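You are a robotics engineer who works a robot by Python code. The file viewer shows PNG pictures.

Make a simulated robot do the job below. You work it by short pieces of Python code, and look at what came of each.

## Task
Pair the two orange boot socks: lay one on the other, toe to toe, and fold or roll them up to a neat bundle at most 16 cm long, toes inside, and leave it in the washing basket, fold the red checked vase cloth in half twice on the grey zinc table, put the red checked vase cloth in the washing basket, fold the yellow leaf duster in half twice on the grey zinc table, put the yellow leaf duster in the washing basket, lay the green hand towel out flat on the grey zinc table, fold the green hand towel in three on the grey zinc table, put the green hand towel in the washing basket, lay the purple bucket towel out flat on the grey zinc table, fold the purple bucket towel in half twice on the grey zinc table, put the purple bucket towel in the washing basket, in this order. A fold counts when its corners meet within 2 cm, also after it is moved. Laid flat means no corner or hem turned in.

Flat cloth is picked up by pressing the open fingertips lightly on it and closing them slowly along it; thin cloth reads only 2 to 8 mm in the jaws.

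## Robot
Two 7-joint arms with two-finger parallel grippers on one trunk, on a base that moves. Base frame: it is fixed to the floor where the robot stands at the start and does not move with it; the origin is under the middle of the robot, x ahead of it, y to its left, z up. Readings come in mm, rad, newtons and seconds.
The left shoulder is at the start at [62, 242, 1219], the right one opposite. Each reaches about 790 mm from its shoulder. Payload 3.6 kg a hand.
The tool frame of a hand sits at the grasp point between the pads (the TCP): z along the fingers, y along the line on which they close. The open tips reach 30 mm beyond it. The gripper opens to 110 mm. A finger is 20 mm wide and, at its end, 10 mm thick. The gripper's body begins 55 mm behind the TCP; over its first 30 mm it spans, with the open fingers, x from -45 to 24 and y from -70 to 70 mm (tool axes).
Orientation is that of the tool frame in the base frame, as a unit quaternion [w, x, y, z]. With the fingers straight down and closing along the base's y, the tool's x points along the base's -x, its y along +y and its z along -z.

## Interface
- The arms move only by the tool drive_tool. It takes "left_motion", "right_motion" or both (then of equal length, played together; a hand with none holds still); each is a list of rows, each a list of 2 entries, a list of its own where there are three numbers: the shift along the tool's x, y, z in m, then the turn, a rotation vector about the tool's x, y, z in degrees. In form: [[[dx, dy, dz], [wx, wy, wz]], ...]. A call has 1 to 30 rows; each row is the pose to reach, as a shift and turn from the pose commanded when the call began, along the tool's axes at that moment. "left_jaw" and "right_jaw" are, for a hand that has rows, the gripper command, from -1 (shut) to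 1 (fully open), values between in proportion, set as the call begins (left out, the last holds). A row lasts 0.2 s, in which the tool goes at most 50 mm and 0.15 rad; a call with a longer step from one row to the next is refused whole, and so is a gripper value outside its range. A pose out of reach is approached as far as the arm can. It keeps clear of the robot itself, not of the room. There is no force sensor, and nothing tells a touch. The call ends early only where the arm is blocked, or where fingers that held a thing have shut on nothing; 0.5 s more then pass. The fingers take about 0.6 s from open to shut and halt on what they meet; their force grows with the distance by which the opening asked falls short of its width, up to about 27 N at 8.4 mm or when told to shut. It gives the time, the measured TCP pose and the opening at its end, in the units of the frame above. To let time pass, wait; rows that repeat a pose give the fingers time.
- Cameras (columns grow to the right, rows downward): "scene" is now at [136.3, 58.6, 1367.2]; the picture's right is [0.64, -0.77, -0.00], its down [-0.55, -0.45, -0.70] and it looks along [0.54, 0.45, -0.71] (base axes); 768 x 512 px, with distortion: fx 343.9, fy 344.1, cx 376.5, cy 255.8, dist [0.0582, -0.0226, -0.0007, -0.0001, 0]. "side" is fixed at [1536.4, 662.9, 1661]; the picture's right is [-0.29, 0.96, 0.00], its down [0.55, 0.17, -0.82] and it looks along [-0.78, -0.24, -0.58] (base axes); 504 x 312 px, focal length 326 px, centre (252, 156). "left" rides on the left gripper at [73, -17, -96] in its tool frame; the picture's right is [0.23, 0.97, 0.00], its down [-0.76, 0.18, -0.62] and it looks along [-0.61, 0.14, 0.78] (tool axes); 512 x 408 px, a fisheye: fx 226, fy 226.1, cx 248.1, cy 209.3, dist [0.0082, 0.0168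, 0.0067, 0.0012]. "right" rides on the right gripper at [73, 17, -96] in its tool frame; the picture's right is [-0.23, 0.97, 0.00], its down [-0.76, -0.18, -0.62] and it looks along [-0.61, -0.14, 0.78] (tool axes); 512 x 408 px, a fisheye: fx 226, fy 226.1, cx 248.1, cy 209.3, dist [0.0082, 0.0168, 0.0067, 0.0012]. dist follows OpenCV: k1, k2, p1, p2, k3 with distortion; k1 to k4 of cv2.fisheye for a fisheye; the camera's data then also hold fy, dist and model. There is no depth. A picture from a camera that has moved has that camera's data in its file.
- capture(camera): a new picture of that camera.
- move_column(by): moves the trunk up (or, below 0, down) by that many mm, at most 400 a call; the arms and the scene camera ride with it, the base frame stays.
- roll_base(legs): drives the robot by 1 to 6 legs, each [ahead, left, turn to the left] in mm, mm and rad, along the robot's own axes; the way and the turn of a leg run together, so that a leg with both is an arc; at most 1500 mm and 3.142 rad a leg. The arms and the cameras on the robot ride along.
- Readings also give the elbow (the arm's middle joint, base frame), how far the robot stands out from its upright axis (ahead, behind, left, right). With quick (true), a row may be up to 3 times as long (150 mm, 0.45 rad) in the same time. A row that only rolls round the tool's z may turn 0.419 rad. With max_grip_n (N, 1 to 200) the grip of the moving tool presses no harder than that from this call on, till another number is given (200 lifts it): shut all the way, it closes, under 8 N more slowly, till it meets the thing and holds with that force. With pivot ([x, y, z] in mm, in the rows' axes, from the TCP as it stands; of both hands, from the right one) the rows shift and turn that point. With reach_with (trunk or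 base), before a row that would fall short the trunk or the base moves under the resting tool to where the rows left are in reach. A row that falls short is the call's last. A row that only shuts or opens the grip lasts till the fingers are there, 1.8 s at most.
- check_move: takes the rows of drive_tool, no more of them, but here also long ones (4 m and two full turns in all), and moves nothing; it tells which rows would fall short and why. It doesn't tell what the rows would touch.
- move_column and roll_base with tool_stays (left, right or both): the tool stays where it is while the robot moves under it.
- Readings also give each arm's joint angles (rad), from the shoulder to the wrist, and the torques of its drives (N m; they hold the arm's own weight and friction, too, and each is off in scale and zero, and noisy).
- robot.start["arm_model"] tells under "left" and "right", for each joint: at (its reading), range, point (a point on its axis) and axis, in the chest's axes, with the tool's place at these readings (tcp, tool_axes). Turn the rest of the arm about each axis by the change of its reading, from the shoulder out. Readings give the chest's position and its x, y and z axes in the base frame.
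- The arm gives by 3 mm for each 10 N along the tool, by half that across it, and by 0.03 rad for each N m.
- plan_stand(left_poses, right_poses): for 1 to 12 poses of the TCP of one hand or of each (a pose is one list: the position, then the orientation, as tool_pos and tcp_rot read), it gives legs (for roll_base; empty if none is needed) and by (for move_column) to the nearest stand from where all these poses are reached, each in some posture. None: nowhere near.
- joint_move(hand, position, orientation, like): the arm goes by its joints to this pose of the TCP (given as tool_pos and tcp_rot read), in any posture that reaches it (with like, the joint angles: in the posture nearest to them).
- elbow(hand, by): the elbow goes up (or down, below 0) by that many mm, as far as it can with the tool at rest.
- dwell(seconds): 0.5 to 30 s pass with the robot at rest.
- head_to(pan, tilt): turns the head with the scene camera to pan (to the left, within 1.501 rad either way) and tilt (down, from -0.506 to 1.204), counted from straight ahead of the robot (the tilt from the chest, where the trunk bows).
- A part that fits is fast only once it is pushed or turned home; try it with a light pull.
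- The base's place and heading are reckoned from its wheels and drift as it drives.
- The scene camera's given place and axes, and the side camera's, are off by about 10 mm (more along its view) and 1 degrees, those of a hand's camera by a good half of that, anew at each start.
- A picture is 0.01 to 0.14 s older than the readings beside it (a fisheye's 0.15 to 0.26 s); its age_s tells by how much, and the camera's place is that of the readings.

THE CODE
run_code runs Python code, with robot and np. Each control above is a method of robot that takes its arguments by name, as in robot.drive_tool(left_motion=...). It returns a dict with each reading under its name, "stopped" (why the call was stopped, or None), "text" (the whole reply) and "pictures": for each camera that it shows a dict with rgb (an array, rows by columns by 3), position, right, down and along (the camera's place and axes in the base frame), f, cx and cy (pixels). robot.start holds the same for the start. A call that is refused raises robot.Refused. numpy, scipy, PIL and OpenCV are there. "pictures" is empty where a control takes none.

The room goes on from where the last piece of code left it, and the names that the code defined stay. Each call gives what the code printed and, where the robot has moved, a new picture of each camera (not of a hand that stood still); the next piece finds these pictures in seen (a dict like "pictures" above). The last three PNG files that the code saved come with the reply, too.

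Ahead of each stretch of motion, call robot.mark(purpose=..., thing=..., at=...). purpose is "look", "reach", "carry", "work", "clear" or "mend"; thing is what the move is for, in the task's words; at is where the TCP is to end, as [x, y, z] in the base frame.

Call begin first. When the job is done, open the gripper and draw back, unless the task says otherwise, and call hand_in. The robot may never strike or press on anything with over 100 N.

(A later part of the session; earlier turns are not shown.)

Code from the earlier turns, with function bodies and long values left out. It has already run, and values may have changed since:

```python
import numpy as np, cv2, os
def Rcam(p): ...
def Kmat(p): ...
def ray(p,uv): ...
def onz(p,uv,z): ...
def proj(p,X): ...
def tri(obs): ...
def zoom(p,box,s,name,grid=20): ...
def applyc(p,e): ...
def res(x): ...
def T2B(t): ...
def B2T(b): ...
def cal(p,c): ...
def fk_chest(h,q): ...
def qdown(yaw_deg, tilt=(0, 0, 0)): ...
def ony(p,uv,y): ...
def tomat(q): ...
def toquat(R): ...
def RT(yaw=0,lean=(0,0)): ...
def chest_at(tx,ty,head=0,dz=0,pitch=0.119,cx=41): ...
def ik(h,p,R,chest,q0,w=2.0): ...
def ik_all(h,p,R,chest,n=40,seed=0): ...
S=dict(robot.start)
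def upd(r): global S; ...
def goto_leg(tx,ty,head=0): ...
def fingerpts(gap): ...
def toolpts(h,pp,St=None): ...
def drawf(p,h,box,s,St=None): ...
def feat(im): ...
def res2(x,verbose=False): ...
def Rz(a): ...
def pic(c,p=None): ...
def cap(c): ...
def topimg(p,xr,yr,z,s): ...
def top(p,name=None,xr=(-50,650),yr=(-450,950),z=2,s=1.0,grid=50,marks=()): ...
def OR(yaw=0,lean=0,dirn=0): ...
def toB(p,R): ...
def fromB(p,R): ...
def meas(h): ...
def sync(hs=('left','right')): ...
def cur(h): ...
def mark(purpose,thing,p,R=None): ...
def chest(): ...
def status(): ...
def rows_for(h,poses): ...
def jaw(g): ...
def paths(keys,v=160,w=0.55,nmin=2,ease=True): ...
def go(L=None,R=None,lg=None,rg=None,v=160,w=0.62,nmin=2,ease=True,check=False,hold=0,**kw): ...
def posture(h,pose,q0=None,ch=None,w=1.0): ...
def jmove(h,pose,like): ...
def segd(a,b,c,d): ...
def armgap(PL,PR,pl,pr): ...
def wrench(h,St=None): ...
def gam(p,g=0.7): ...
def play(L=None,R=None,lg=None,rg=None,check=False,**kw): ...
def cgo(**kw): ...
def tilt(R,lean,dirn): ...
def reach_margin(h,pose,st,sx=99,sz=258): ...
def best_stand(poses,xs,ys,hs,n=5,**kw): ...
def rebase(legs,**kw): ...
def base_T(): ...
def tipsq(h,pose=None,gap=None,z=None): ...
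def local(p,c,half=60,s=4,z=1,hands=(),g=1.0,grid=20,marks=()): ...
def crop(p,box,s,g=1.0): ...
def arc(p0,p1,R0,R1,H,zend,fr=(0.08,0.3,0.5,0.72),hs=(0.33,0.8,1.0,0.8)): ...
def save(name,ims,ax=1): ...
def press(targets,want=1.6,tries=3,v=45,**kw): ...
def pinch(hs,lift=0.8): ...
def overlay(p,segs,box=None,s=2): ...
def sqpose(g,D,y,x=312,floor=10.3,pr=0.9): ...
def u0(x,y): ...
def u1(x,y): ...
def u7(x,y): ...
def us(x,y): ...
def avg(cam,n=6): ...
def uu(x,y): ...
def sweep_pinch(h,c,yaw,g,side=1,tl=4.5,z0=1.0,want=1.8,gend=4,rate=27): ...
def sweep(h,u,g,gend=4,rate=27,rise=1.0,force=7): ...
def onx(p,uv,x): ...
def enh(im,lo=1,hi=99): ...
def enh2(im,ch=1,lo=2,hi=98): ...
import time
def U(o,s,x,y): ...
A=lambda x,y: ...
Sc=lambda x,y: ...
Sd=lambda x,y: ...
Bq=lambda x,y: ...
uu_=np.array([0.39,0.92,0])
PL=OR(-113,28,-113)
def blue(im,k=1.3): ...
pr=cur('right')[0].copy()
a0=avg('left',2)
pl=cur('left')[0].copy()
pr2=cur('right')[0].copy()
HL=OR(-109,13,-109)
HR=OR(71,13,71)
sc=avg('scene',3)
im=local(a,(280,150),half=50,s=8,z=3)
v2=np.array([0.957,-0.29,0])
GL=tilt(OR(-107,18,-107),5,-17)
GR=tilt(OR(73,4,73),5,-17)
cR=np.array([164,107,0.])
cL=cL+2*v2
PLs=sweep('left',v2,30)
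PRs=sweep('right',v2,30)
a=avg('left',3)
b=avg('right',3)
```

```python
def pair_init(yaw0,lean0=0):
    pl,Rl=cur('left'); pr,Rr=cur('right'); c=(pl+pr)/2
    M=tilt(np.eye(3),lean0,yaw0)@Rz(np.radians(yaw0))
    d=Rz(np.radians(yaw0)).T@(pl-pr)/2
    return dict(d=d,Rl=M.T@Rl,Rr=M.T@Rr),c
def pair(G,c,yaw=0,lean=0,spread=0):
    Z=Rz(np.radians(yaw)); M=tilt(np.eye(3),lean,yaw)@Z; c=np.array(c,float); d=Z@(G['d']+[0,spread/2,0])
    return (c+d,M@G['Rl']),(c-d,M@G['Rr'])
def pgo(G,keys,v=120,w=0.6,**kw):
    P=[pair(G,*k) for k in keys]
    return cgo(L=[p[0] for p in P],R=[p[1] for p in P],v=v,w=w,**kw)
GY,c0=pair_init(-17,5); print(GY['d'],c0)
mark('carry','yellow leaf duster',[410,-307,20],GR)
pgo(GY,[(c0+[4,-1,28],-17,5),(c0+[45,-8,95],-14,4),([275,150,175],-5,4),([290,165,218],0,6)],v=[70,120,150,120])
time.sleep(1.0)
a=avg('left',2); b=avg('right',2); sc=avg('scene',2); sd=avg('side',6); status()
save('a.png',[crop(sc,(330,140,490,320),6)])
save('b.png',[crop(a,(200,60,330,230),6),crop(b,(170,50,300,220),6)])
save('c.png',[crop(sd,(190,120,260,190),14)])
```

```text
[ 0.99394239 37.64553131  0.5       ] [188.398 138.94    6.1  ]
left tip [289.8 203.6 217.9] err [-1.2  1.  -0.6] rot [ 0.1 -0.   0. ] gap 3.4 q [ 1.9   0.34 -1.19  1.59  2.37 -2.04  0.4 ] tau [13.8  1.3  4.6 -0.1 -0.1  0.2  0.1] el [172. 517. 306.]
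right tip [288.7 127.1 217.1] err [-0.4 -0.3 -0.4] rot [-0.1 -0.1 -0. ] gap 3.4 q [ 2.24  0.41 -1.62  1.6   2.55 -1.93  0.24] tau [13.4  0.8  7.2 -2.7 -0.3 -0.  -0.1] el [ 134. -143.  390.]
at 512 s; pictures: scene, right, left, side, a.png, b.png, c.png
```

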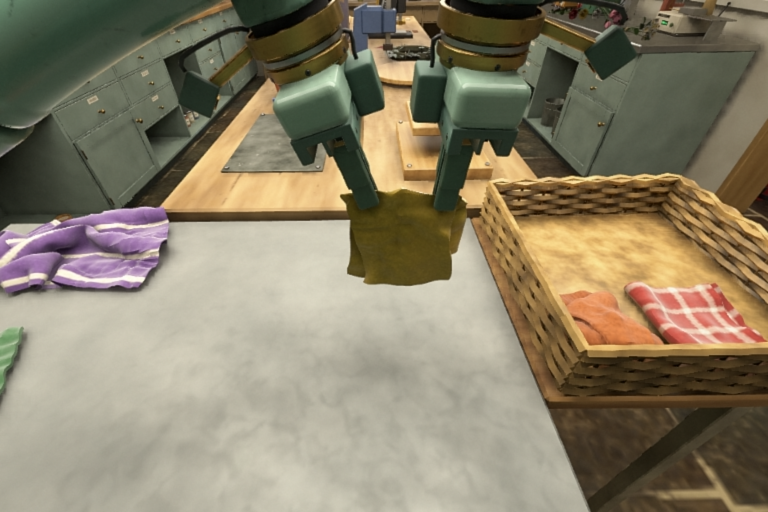

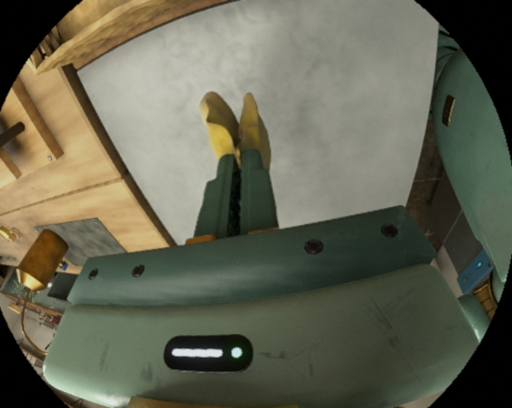

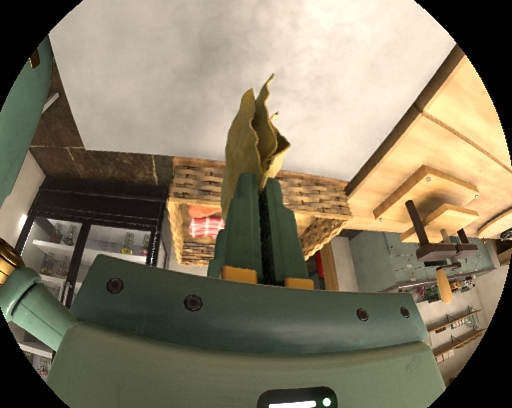

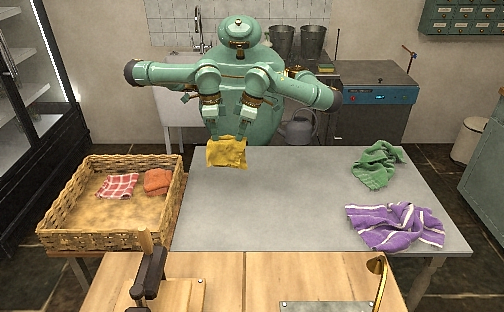

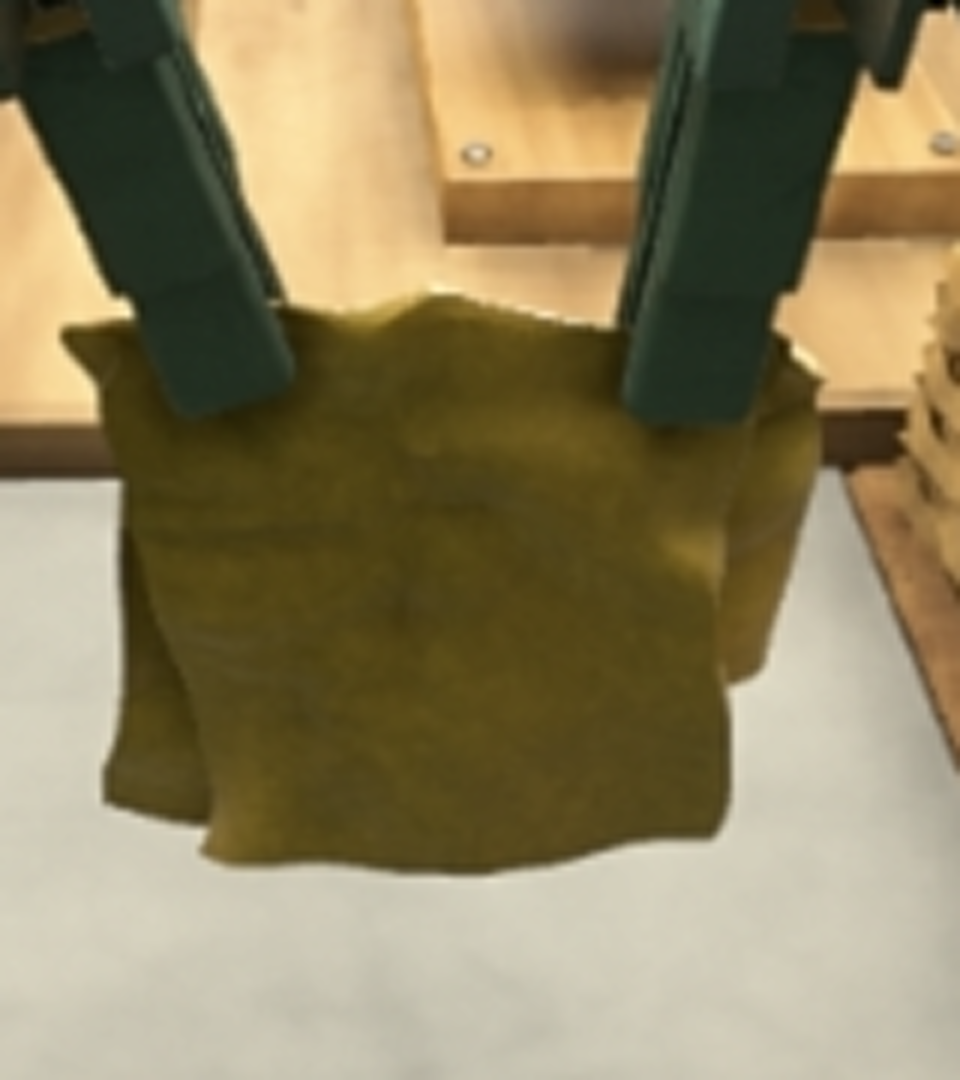

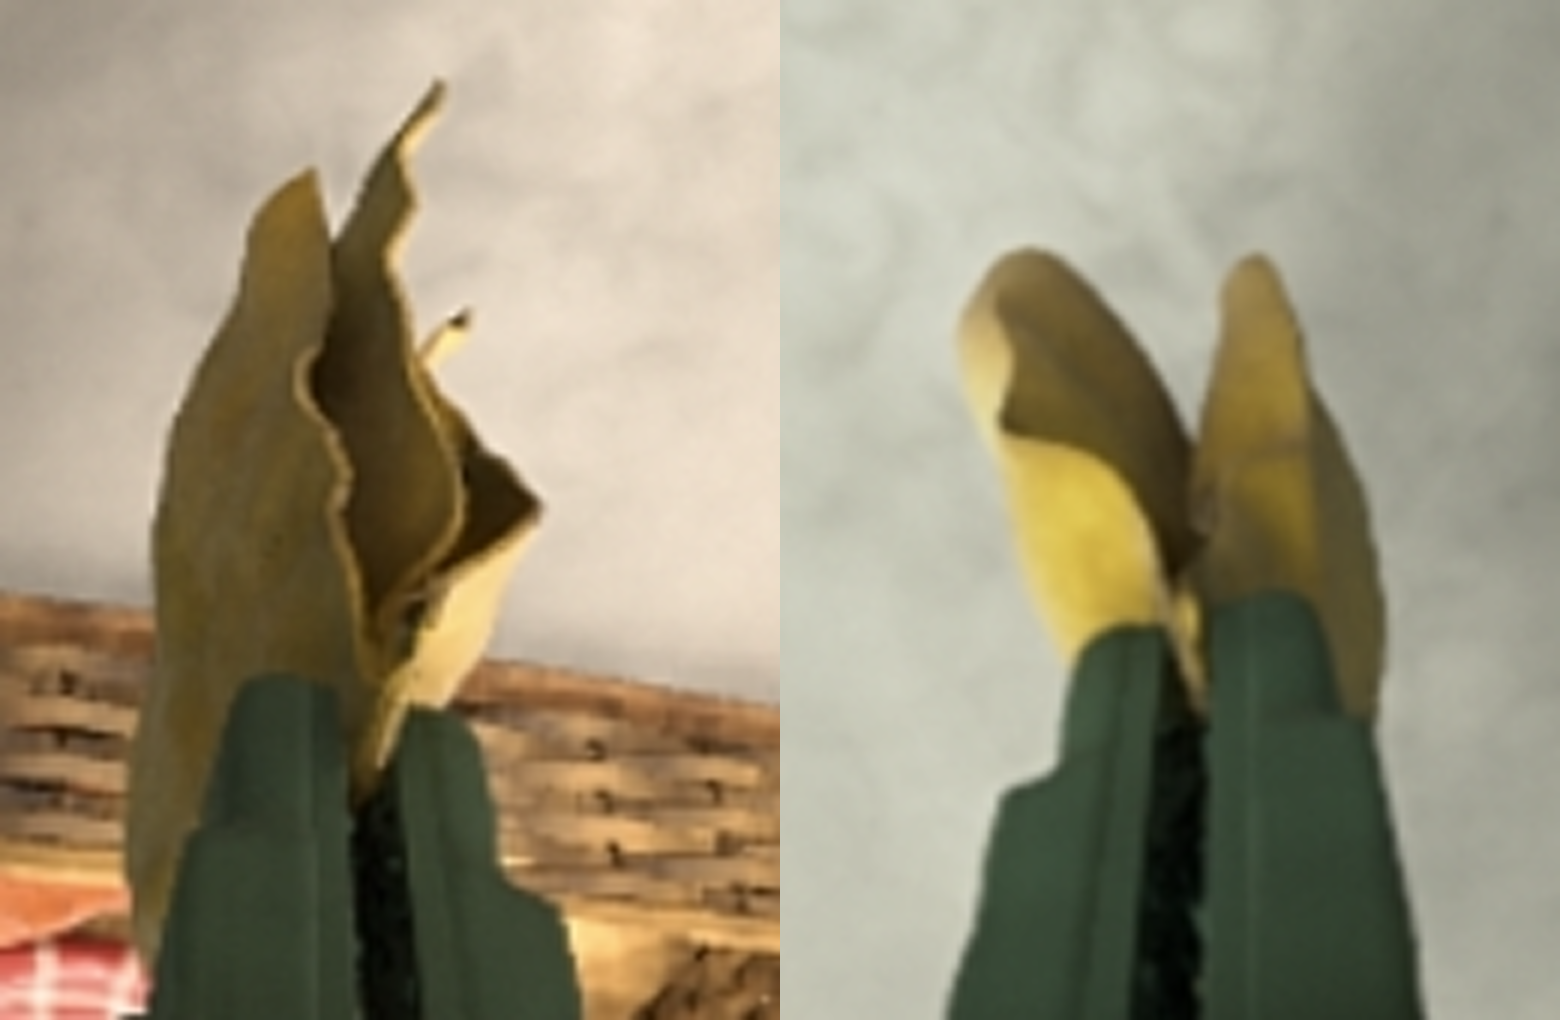

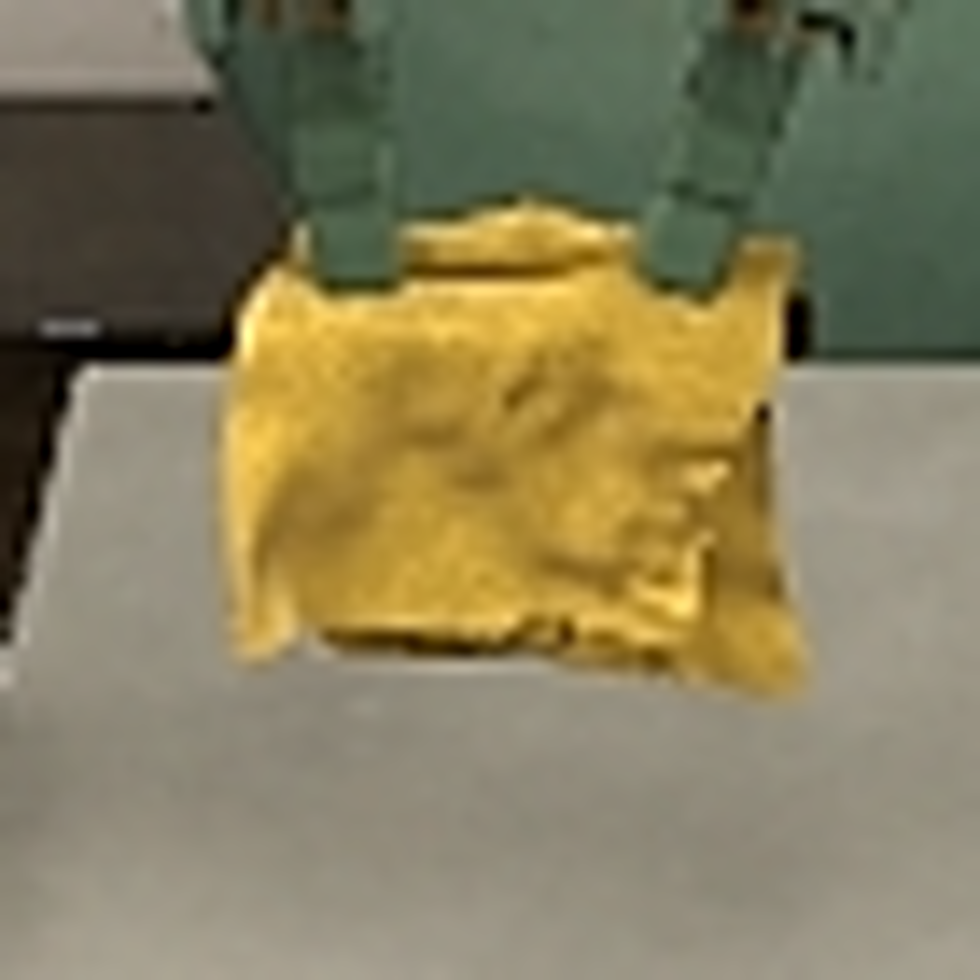

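```python
A=lambda x,y:(a,U((200,60),6,x,y)); Sc=lambda x,y:(sc,U((330,140),6,x,y)); Sd=lambda x,y:(sd,U((190,120),14,x,y)); Bq=lambda x,y:(b,U((170,50),6,x-780,y))
for n,o in {'C3':[A(312,167),Sc(202,852)],'C2':[A(440,78),Sc(104,800)],'C2b':[A(440,78),Sd(800,690)],'Ci':[A(465,310),Sd(675,665)],'Co':[A(540,510),Sd(695,612)],'Co?':[A(465,310),Sd(695,612)],'tube bot':[Bq(1255,255),Sc(718,835)],'tube top':[Bq(1030,250),Sc(755,678)],'tube top2':[Bq(1030,250),Sd(250,655)]}.items():
    X,e=tri(o); print(n,X.round(1),np.round(e,1))
```

```text
C3 [291.7 211.5  99.1] [0.4 0.4]
C2 [306.9 232.4 100.2] [0.2 0.2]
C2b [306.3 233.5 102.4] [0.1 0.1]
Ci [318.  202.8 119.4] [0.6 0.6]
Co [330.8 201.5 151.8] [9.7 9.7]
Co? [313.9 208.8 131.9] [0.5 0.5]
tube bot [287.4 106.3 107.2] [1. 1.]
tube top [320.7  94.2 120.8] [0.7 0.7]
tube top2 [320.   97.  122.8] [2.6 2.6]
at 512 s; pictures: none, as the robot has not moved
```

```python
mark('carry','yellow leaf duster',[520,-300,20],GR)
pgo(GY,[([290,165,232],0,6)],v=60)
x,y,h=base_T(); print(x,y,h)
l1=goto_leg(-225,-190); 
r=rebase([l1,[110.0,-70.0,0.0]]); print(r['stopped'],base_T())
a=avg('left',2); b=avg('right',2); sc=avg('scene',2); sd=avg('side',4); status()
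save('a.png',[top(sc,xr=(150,620),yr=(-420,50),z=10,s=1.8,grid=50),top(sc,xr=(150,620),yr=(-420,50),z=92,s=1.8,grid=50)])
```

```text
-225.0 198.7 -0.4
None [-117.5 -241.2    1.1]
left tip [ 403.8 -227.6  231.3] err [0. 0. 0.] rot [0. 0. 0.] gap 3.4 q [ 1.94  0.33 -1.19  1.56  2.4  -2.06  0.4 ] tau [13.9  1.3  4.2 -0.6  0.   0.2  0.1] el [277.  81. 316.]
right tip [ 404.6 -303.5  231.4] err [0. 0. 0.] rot [0. 0. 0.] gap 3.4 q [ 2.27  0.4  -1.62  1.57  2.59 -1.96  0.24] tau [13.9  0.5  6.9 -2.7 -0.2 -0.1 -0.1] el [ 254. -574.  397.]
at 519 s; pictures: scene, right, left, side, a.png
```

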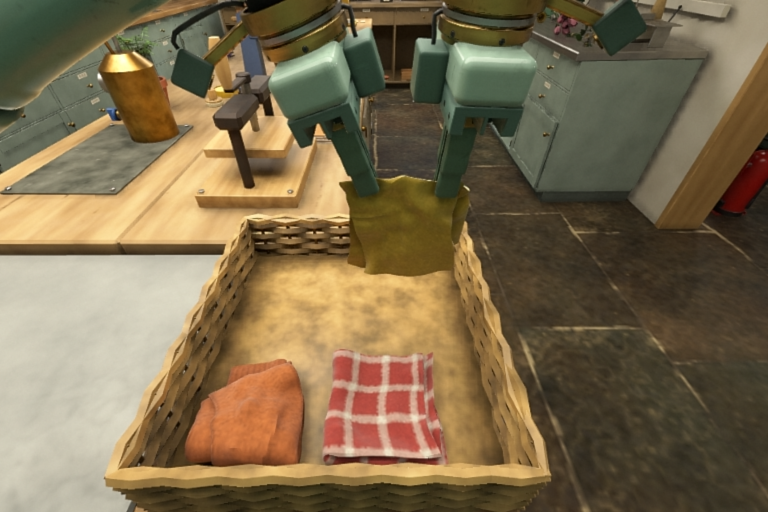

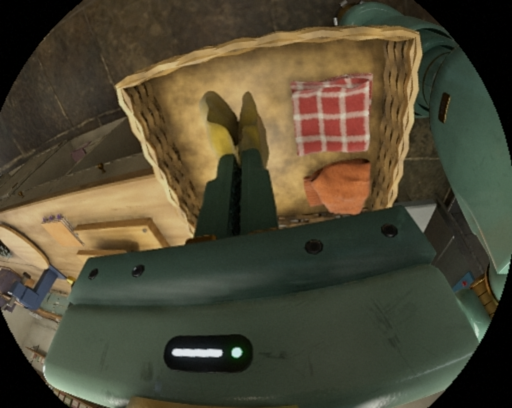

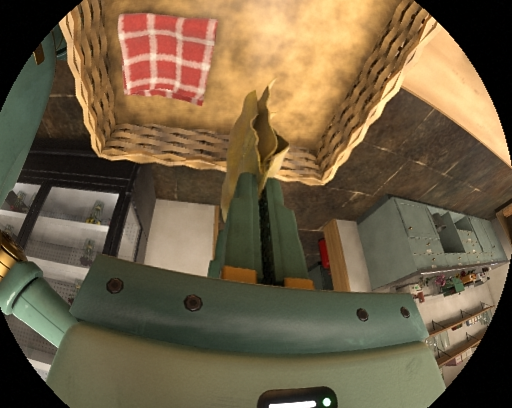

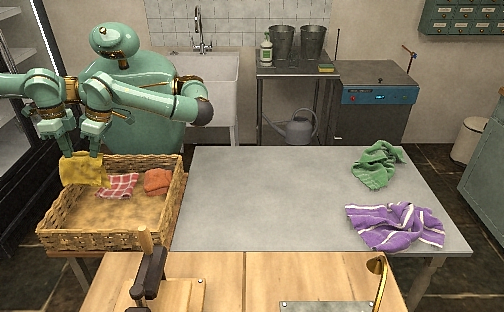

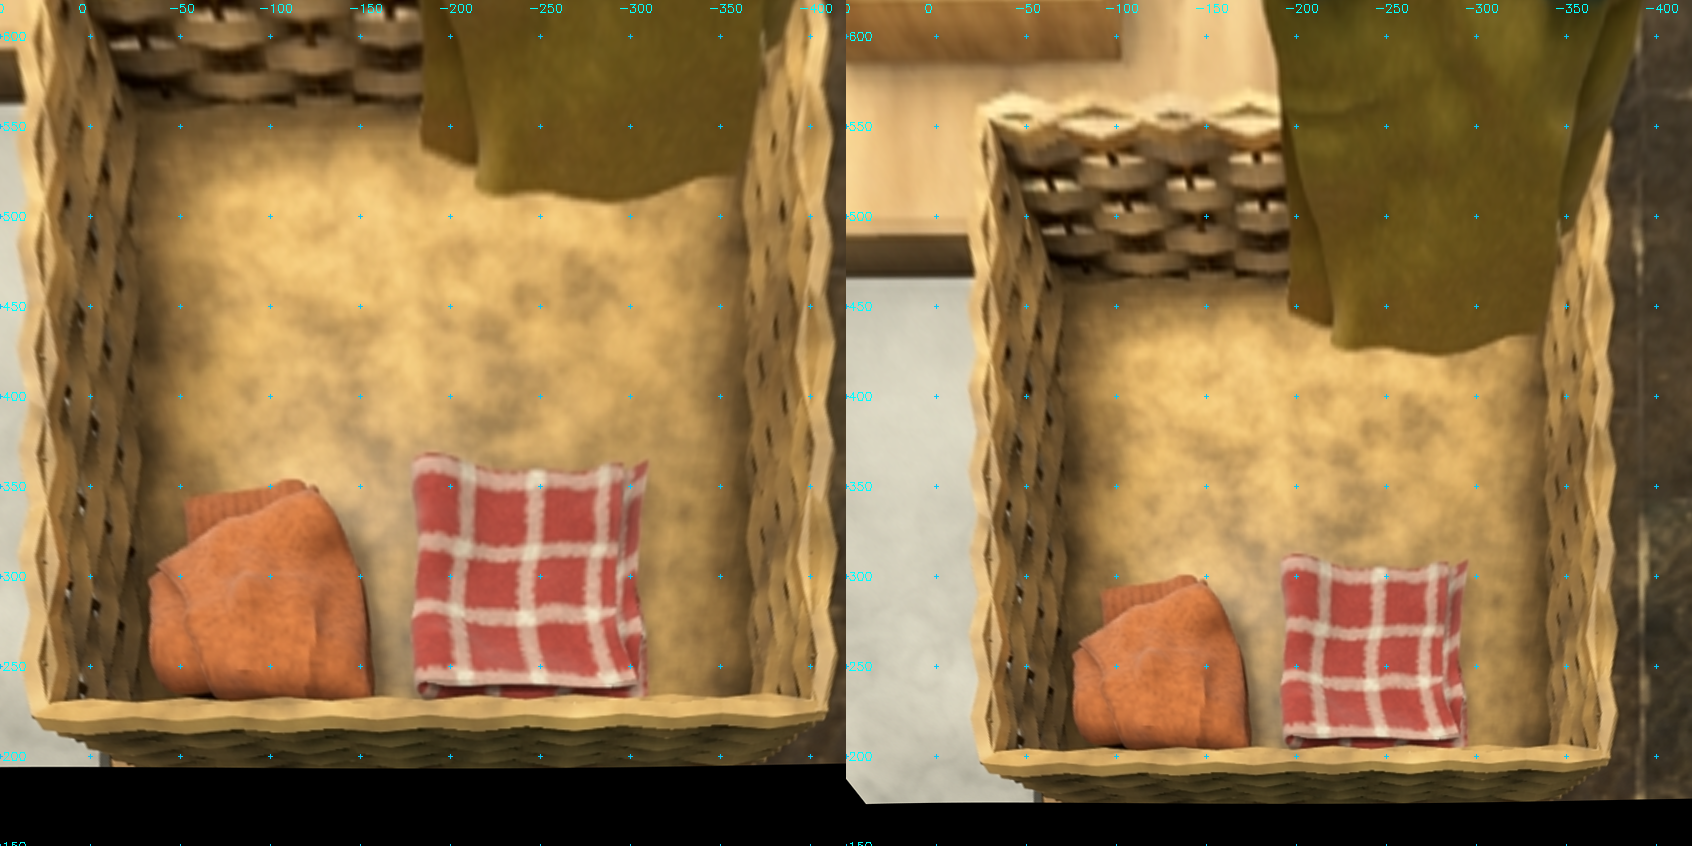

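```python
def body_pts(h,pose):
    p,R=pose; g=lambda a,b,n:np.linspace(a,b,n)
    B=[(x,y,z) for x in g(-45,24,8) for y in g(-64,64,14) for z in(-85,-100,-130)]
    cy=-17 if h=='left' else 17
    C=[(78+x,cy+y,-132+z) for x in g(-22,22,5) for y in g(-22,22,5) for z in(-22,0,22)]
    return p+np.array(B)@R.T,p+np.array(C)@R.T
def rimclear(h,pose):
    o=[]
    for P in body_pts(h,pose):
        m=((P[:,0]>546)&(P[:,0]<575)|(P[:,0]<212)&(P[:,0]>185))&(P[:,1]<-10)&(P[:,1]>-385)|((P[:,1]<-356)&(P[:,1]>-385)|(P[:,1]>-36)&(P[:,1]<-10))&(P[:,0]>185)&(P[:,0]<575)
        o.append((round(P[m,2].min()-93) if m.any() else None,round(P[:,2].min())))
    return o
yc=-268
K=[([415,yc,190],0,-12),([420,yc,135],0,-24),([440,yc,106],0,-22),([478,yc,66],0,-14),([508,yc,34],0,-7),([521,yc,19],0,-2)]
for k in K:
    L_,R_=pair(GY,*k); print(k,rimclear('left',L_),rimclear('right',R_))
P=[pair(GY,*k) for k in K]
print(go(L=[p[0] for p in P],R=[p[1] for p in P],check=True))
```

```text
([415, -268, 190], 0, -12) [(None, 249), (None, 262)] [(None, 257), (198, 289)]
([420, -268, 135], 0, -24) [(None, 177), (None, 201)] [(None, 184), (135, 226)]
([440, -268, 106], 0, -22) [(103, 151), (None, 173)] [(107, 159), (108, 199)]
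([478, -268, 66], 0, -14) [(29, 122), (None, 137)] [(38, 131), (73, 164)]
([508, -268, 34], 0, -7) [(8, 100), (None, 107)] [(16, 108), (44, 135)]
([521, -268, 19], 0, -2) [(-2, 91), (None, 93)] [(7, 99), (30, 121)]
check (11 rows): right hand would fall short: row 4, 5 (row 4: joint 5 at its end (1 is at the shoulder); short by 4.0 mm and 0.017 rad; another posture of the arm reaches the last pose; with reach_with the robot looks for a place from which the rows are in reach)
right hand would fall short: row 4, 5 (row 4: joint 5 at its end (1 is at the shoulder); short by 4.0 mm and 0.017 rad; another posture of the arm reaches the last pose; with reach_with the robot looks for a place from which the rows are in reach)
at 519 s; pictures: scene, side
```

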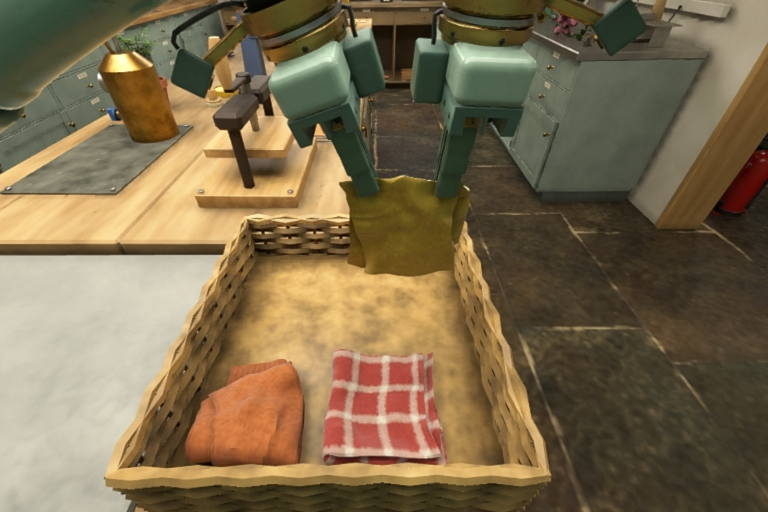

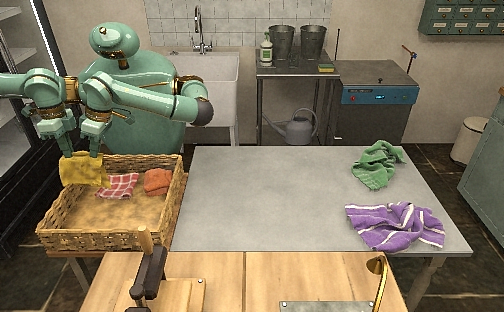

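```python
K=[([412,yc,190],0,-5),([414,yc,140],0,-16),([432,yc,112],0,-19),([452,yc,92],0,-16),([482,yc,62],0,-9),([508,yc,35],0,0),([520,yc,22],0,5)]
for k in K[3:]:
    L_,R_=pair(GY,*k); print(k,rimclear('left',L_),rimclear('right',R_))
mark('carry','yellow leaf duster',[520,-306,22],GR)
pgo(GY,K[:4],v=[110,100,80,70])
a=avg('left',2); b=avg('right',2); sc=avg('scene',2); sd=avg('side',6); status()
save('a.png',[crop(sc,(320,230,500,390),6)])
save('b.png',[crop(a,(170,40,350,230),5),crop(b,(150,40,330,230),5)])
save('c.png',[crop(sd,(40,150,130,230),12)])
```

```text
([452, -268, 92], 0, -16) [(94, 145), (None, 162)] [(104, 154), (98, 189)]
([482, -268, 62], 0, -9) [(32, 125), (None, 135)] [(41, 134), (71, 162)]
([508, -268, 35], 0, 0) [(16, 109), (None, 109)] [(25, 118), (47, 137)]
([520, -268, 22], 0, 5) [(6, 90), (None, 93)] [(14, 99), (30, 120)]
left tip [ 452.7 -230.2   92.6] err [-0.3  0.2  0.1] rot [-0.1 -0.2  0. ] gap 3.4 q [ 1.7   0.14 -1.26  1.    2.49 -2.12  0.08] tau [15.9  0.4  3.7  2.8  0.2  0.4  0. ] el [292.  23. 243.]
right tip [ 451.5 -305.3   91.6] err [0.5 0.4 0.1] rot [-0.1  0.1 -0.2] gap 3.4 q [ 1.94  0.21 -1.71  1.04  2.72 -2.09 -0.  ] tau [17.2  0.3  6.7 -1.1  0.   0.2 -0. ] el [ 296. -514.  303.]
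at 521 s; pictures: scene, right, left, side, a.png, b.png, c.png
```

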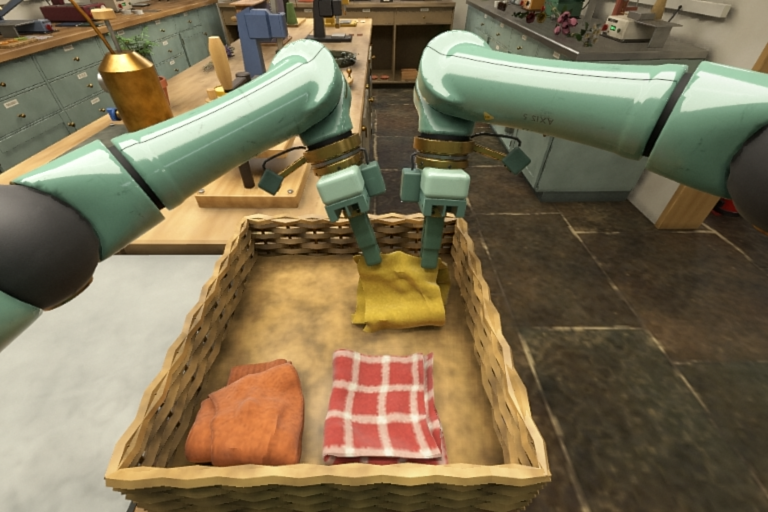

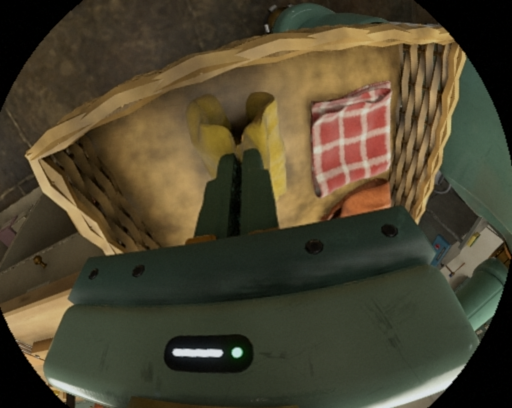

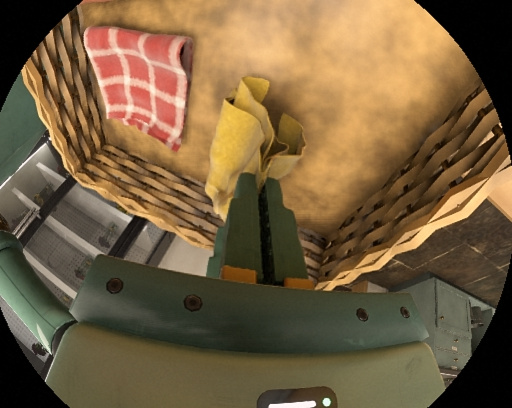

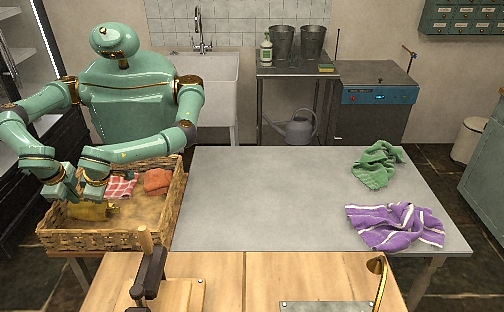

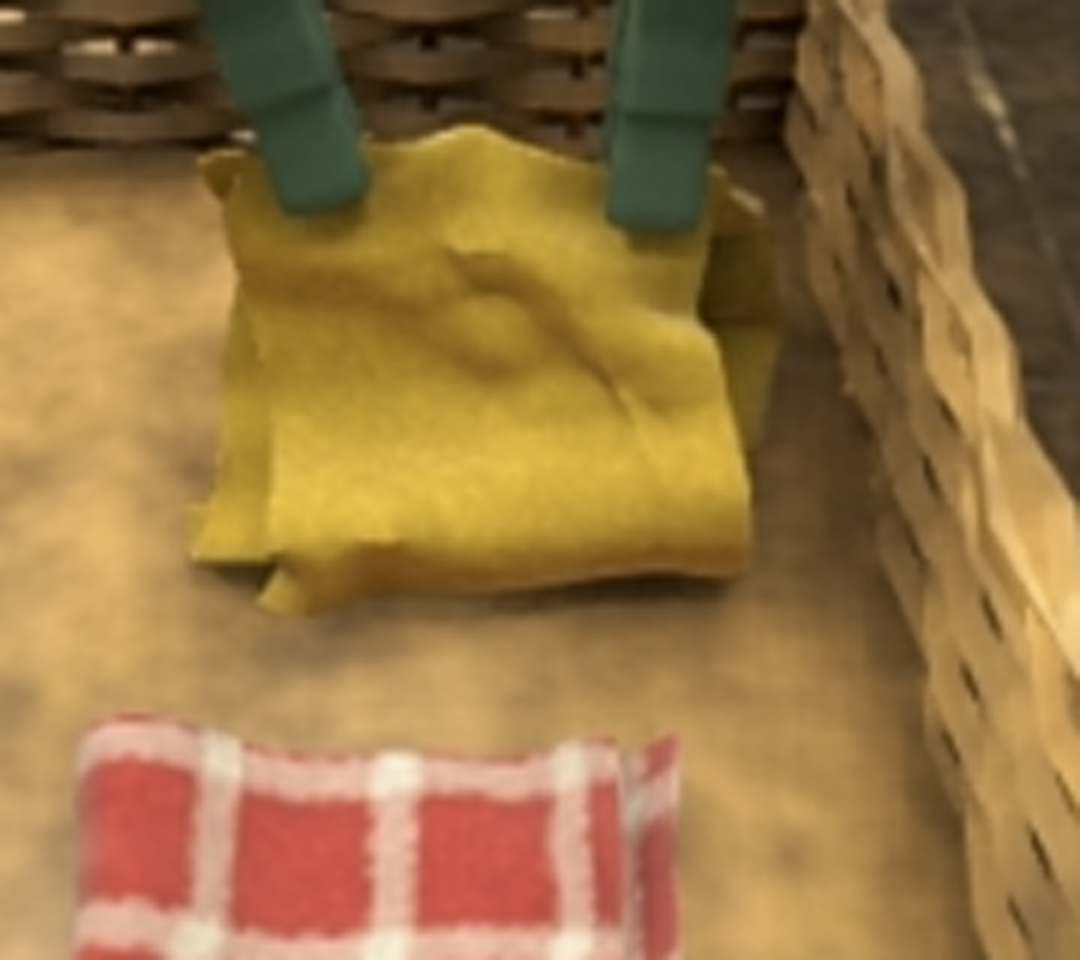

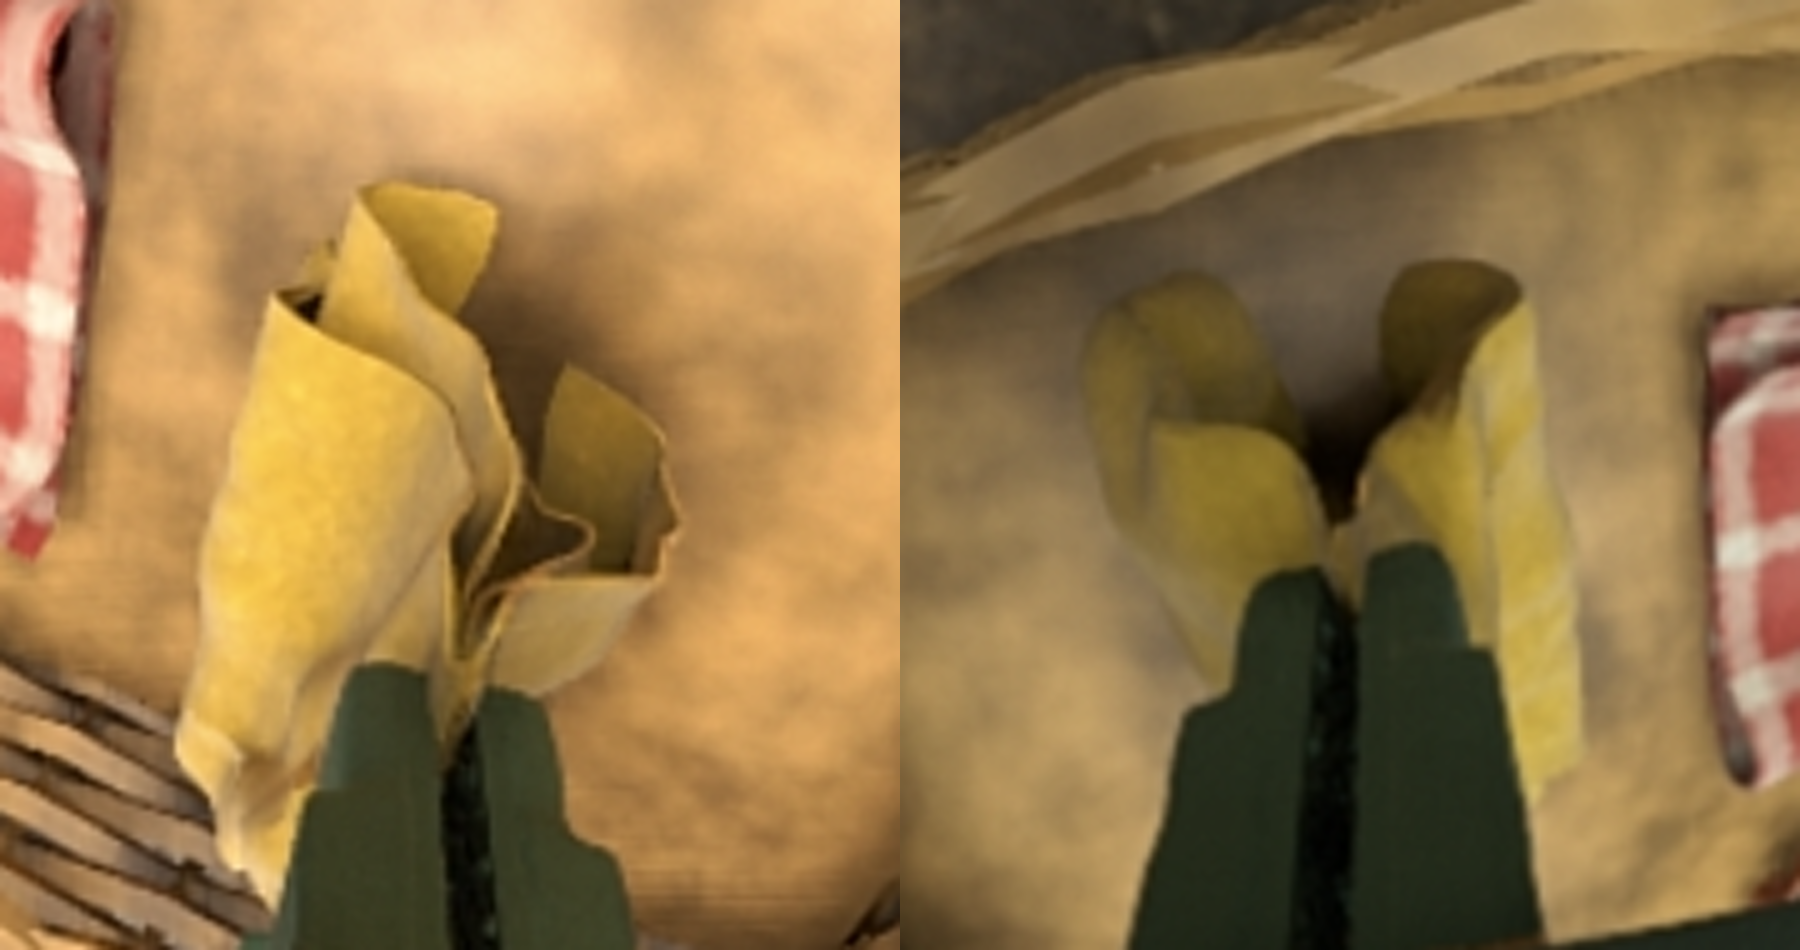

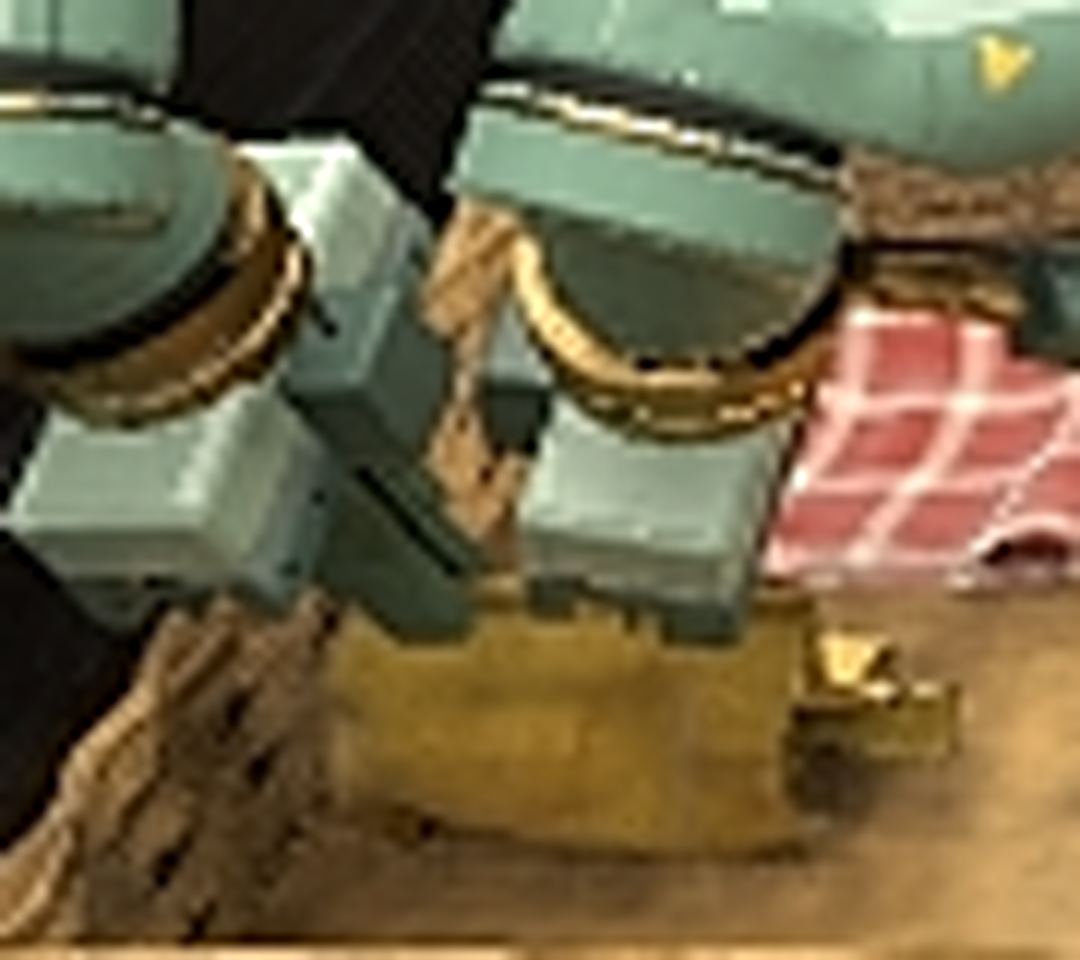

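```python
mark('mend','yellow leaf duster',[392,-304,20],GR)
yc=-266
pgo(GY,[([455,yc,128],0,-8),([485,yc,150],0,2),([512,yc,142],0,7)],v=[90,100,70])
time.sleep(1.0)
a0=avg('left',2); b0=avg('right',2)
K=[([500,yc,125],0,8),([468,yc,117],0,10),([435,yc,93],0,12),([409,yc,58],0,14),([396,yc,30],0,16),([391,yc,20],0,17)]
for k in K[-2:]:
    L_,R_=pair(GY,*k); print(k,rimclear('left',L_),rimclear('right',R_))
pgo(GY,K,v=[60,80,90,90,70,40])
a=avg('left',3); b=avg('right',3); sc=avg('scene',2); sd=avg('side',6); status()
save('a.png',[top(a,xr=(350,550),yr=(-360,-160),z=14,s=4,grid=20),top(b,xr=(350,550),yr=(-360,-160),z=14,s=4,grid=20)])
save('b.png',[crop(a0,(170,40,350,230),4),crop(b0,(150,40,330,230),4)])
save('c.png',[crop(a,(220,110,420,270),4.5),crop(b,(80,90,280,250),4.5)])
```

```text
([396, -266, 30], 0, 16) [(None, 83), (None, 91)] [(None, 92), (27, 118)]
([391, -266, 20], 0, 17) [(None, 72), (None, 80)] [(None, 80), (16, 106)]
left tip [ 391.8 -227.7   21.4] err [-0.2  0.6  0.9] rot [0.  0.  0.1] gap 3.4 q [ 1.43  0.44 -1.29  1.94  1.61 -1.72  0.31] tau [11.7  0.2  4.2  3.3 -0.1  0.3  0. ] el [256. 114. 165.]
right tip [ 390.1 -303.5   20.8] err [0.1 0.2 1.3] rot [-0.1 -0.2 -0.3] gap 3.4 q [ 1.89  0.49 -1.78  1.99  1.75 -1.56  0.46] tau [11.9 -0.   6.3 -0.3 -0.   0.1 -0. ] el [ 278. -599.  284.]
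at 527 s; pictures: scene, right, left, side, a.png, b.png, c.png
```

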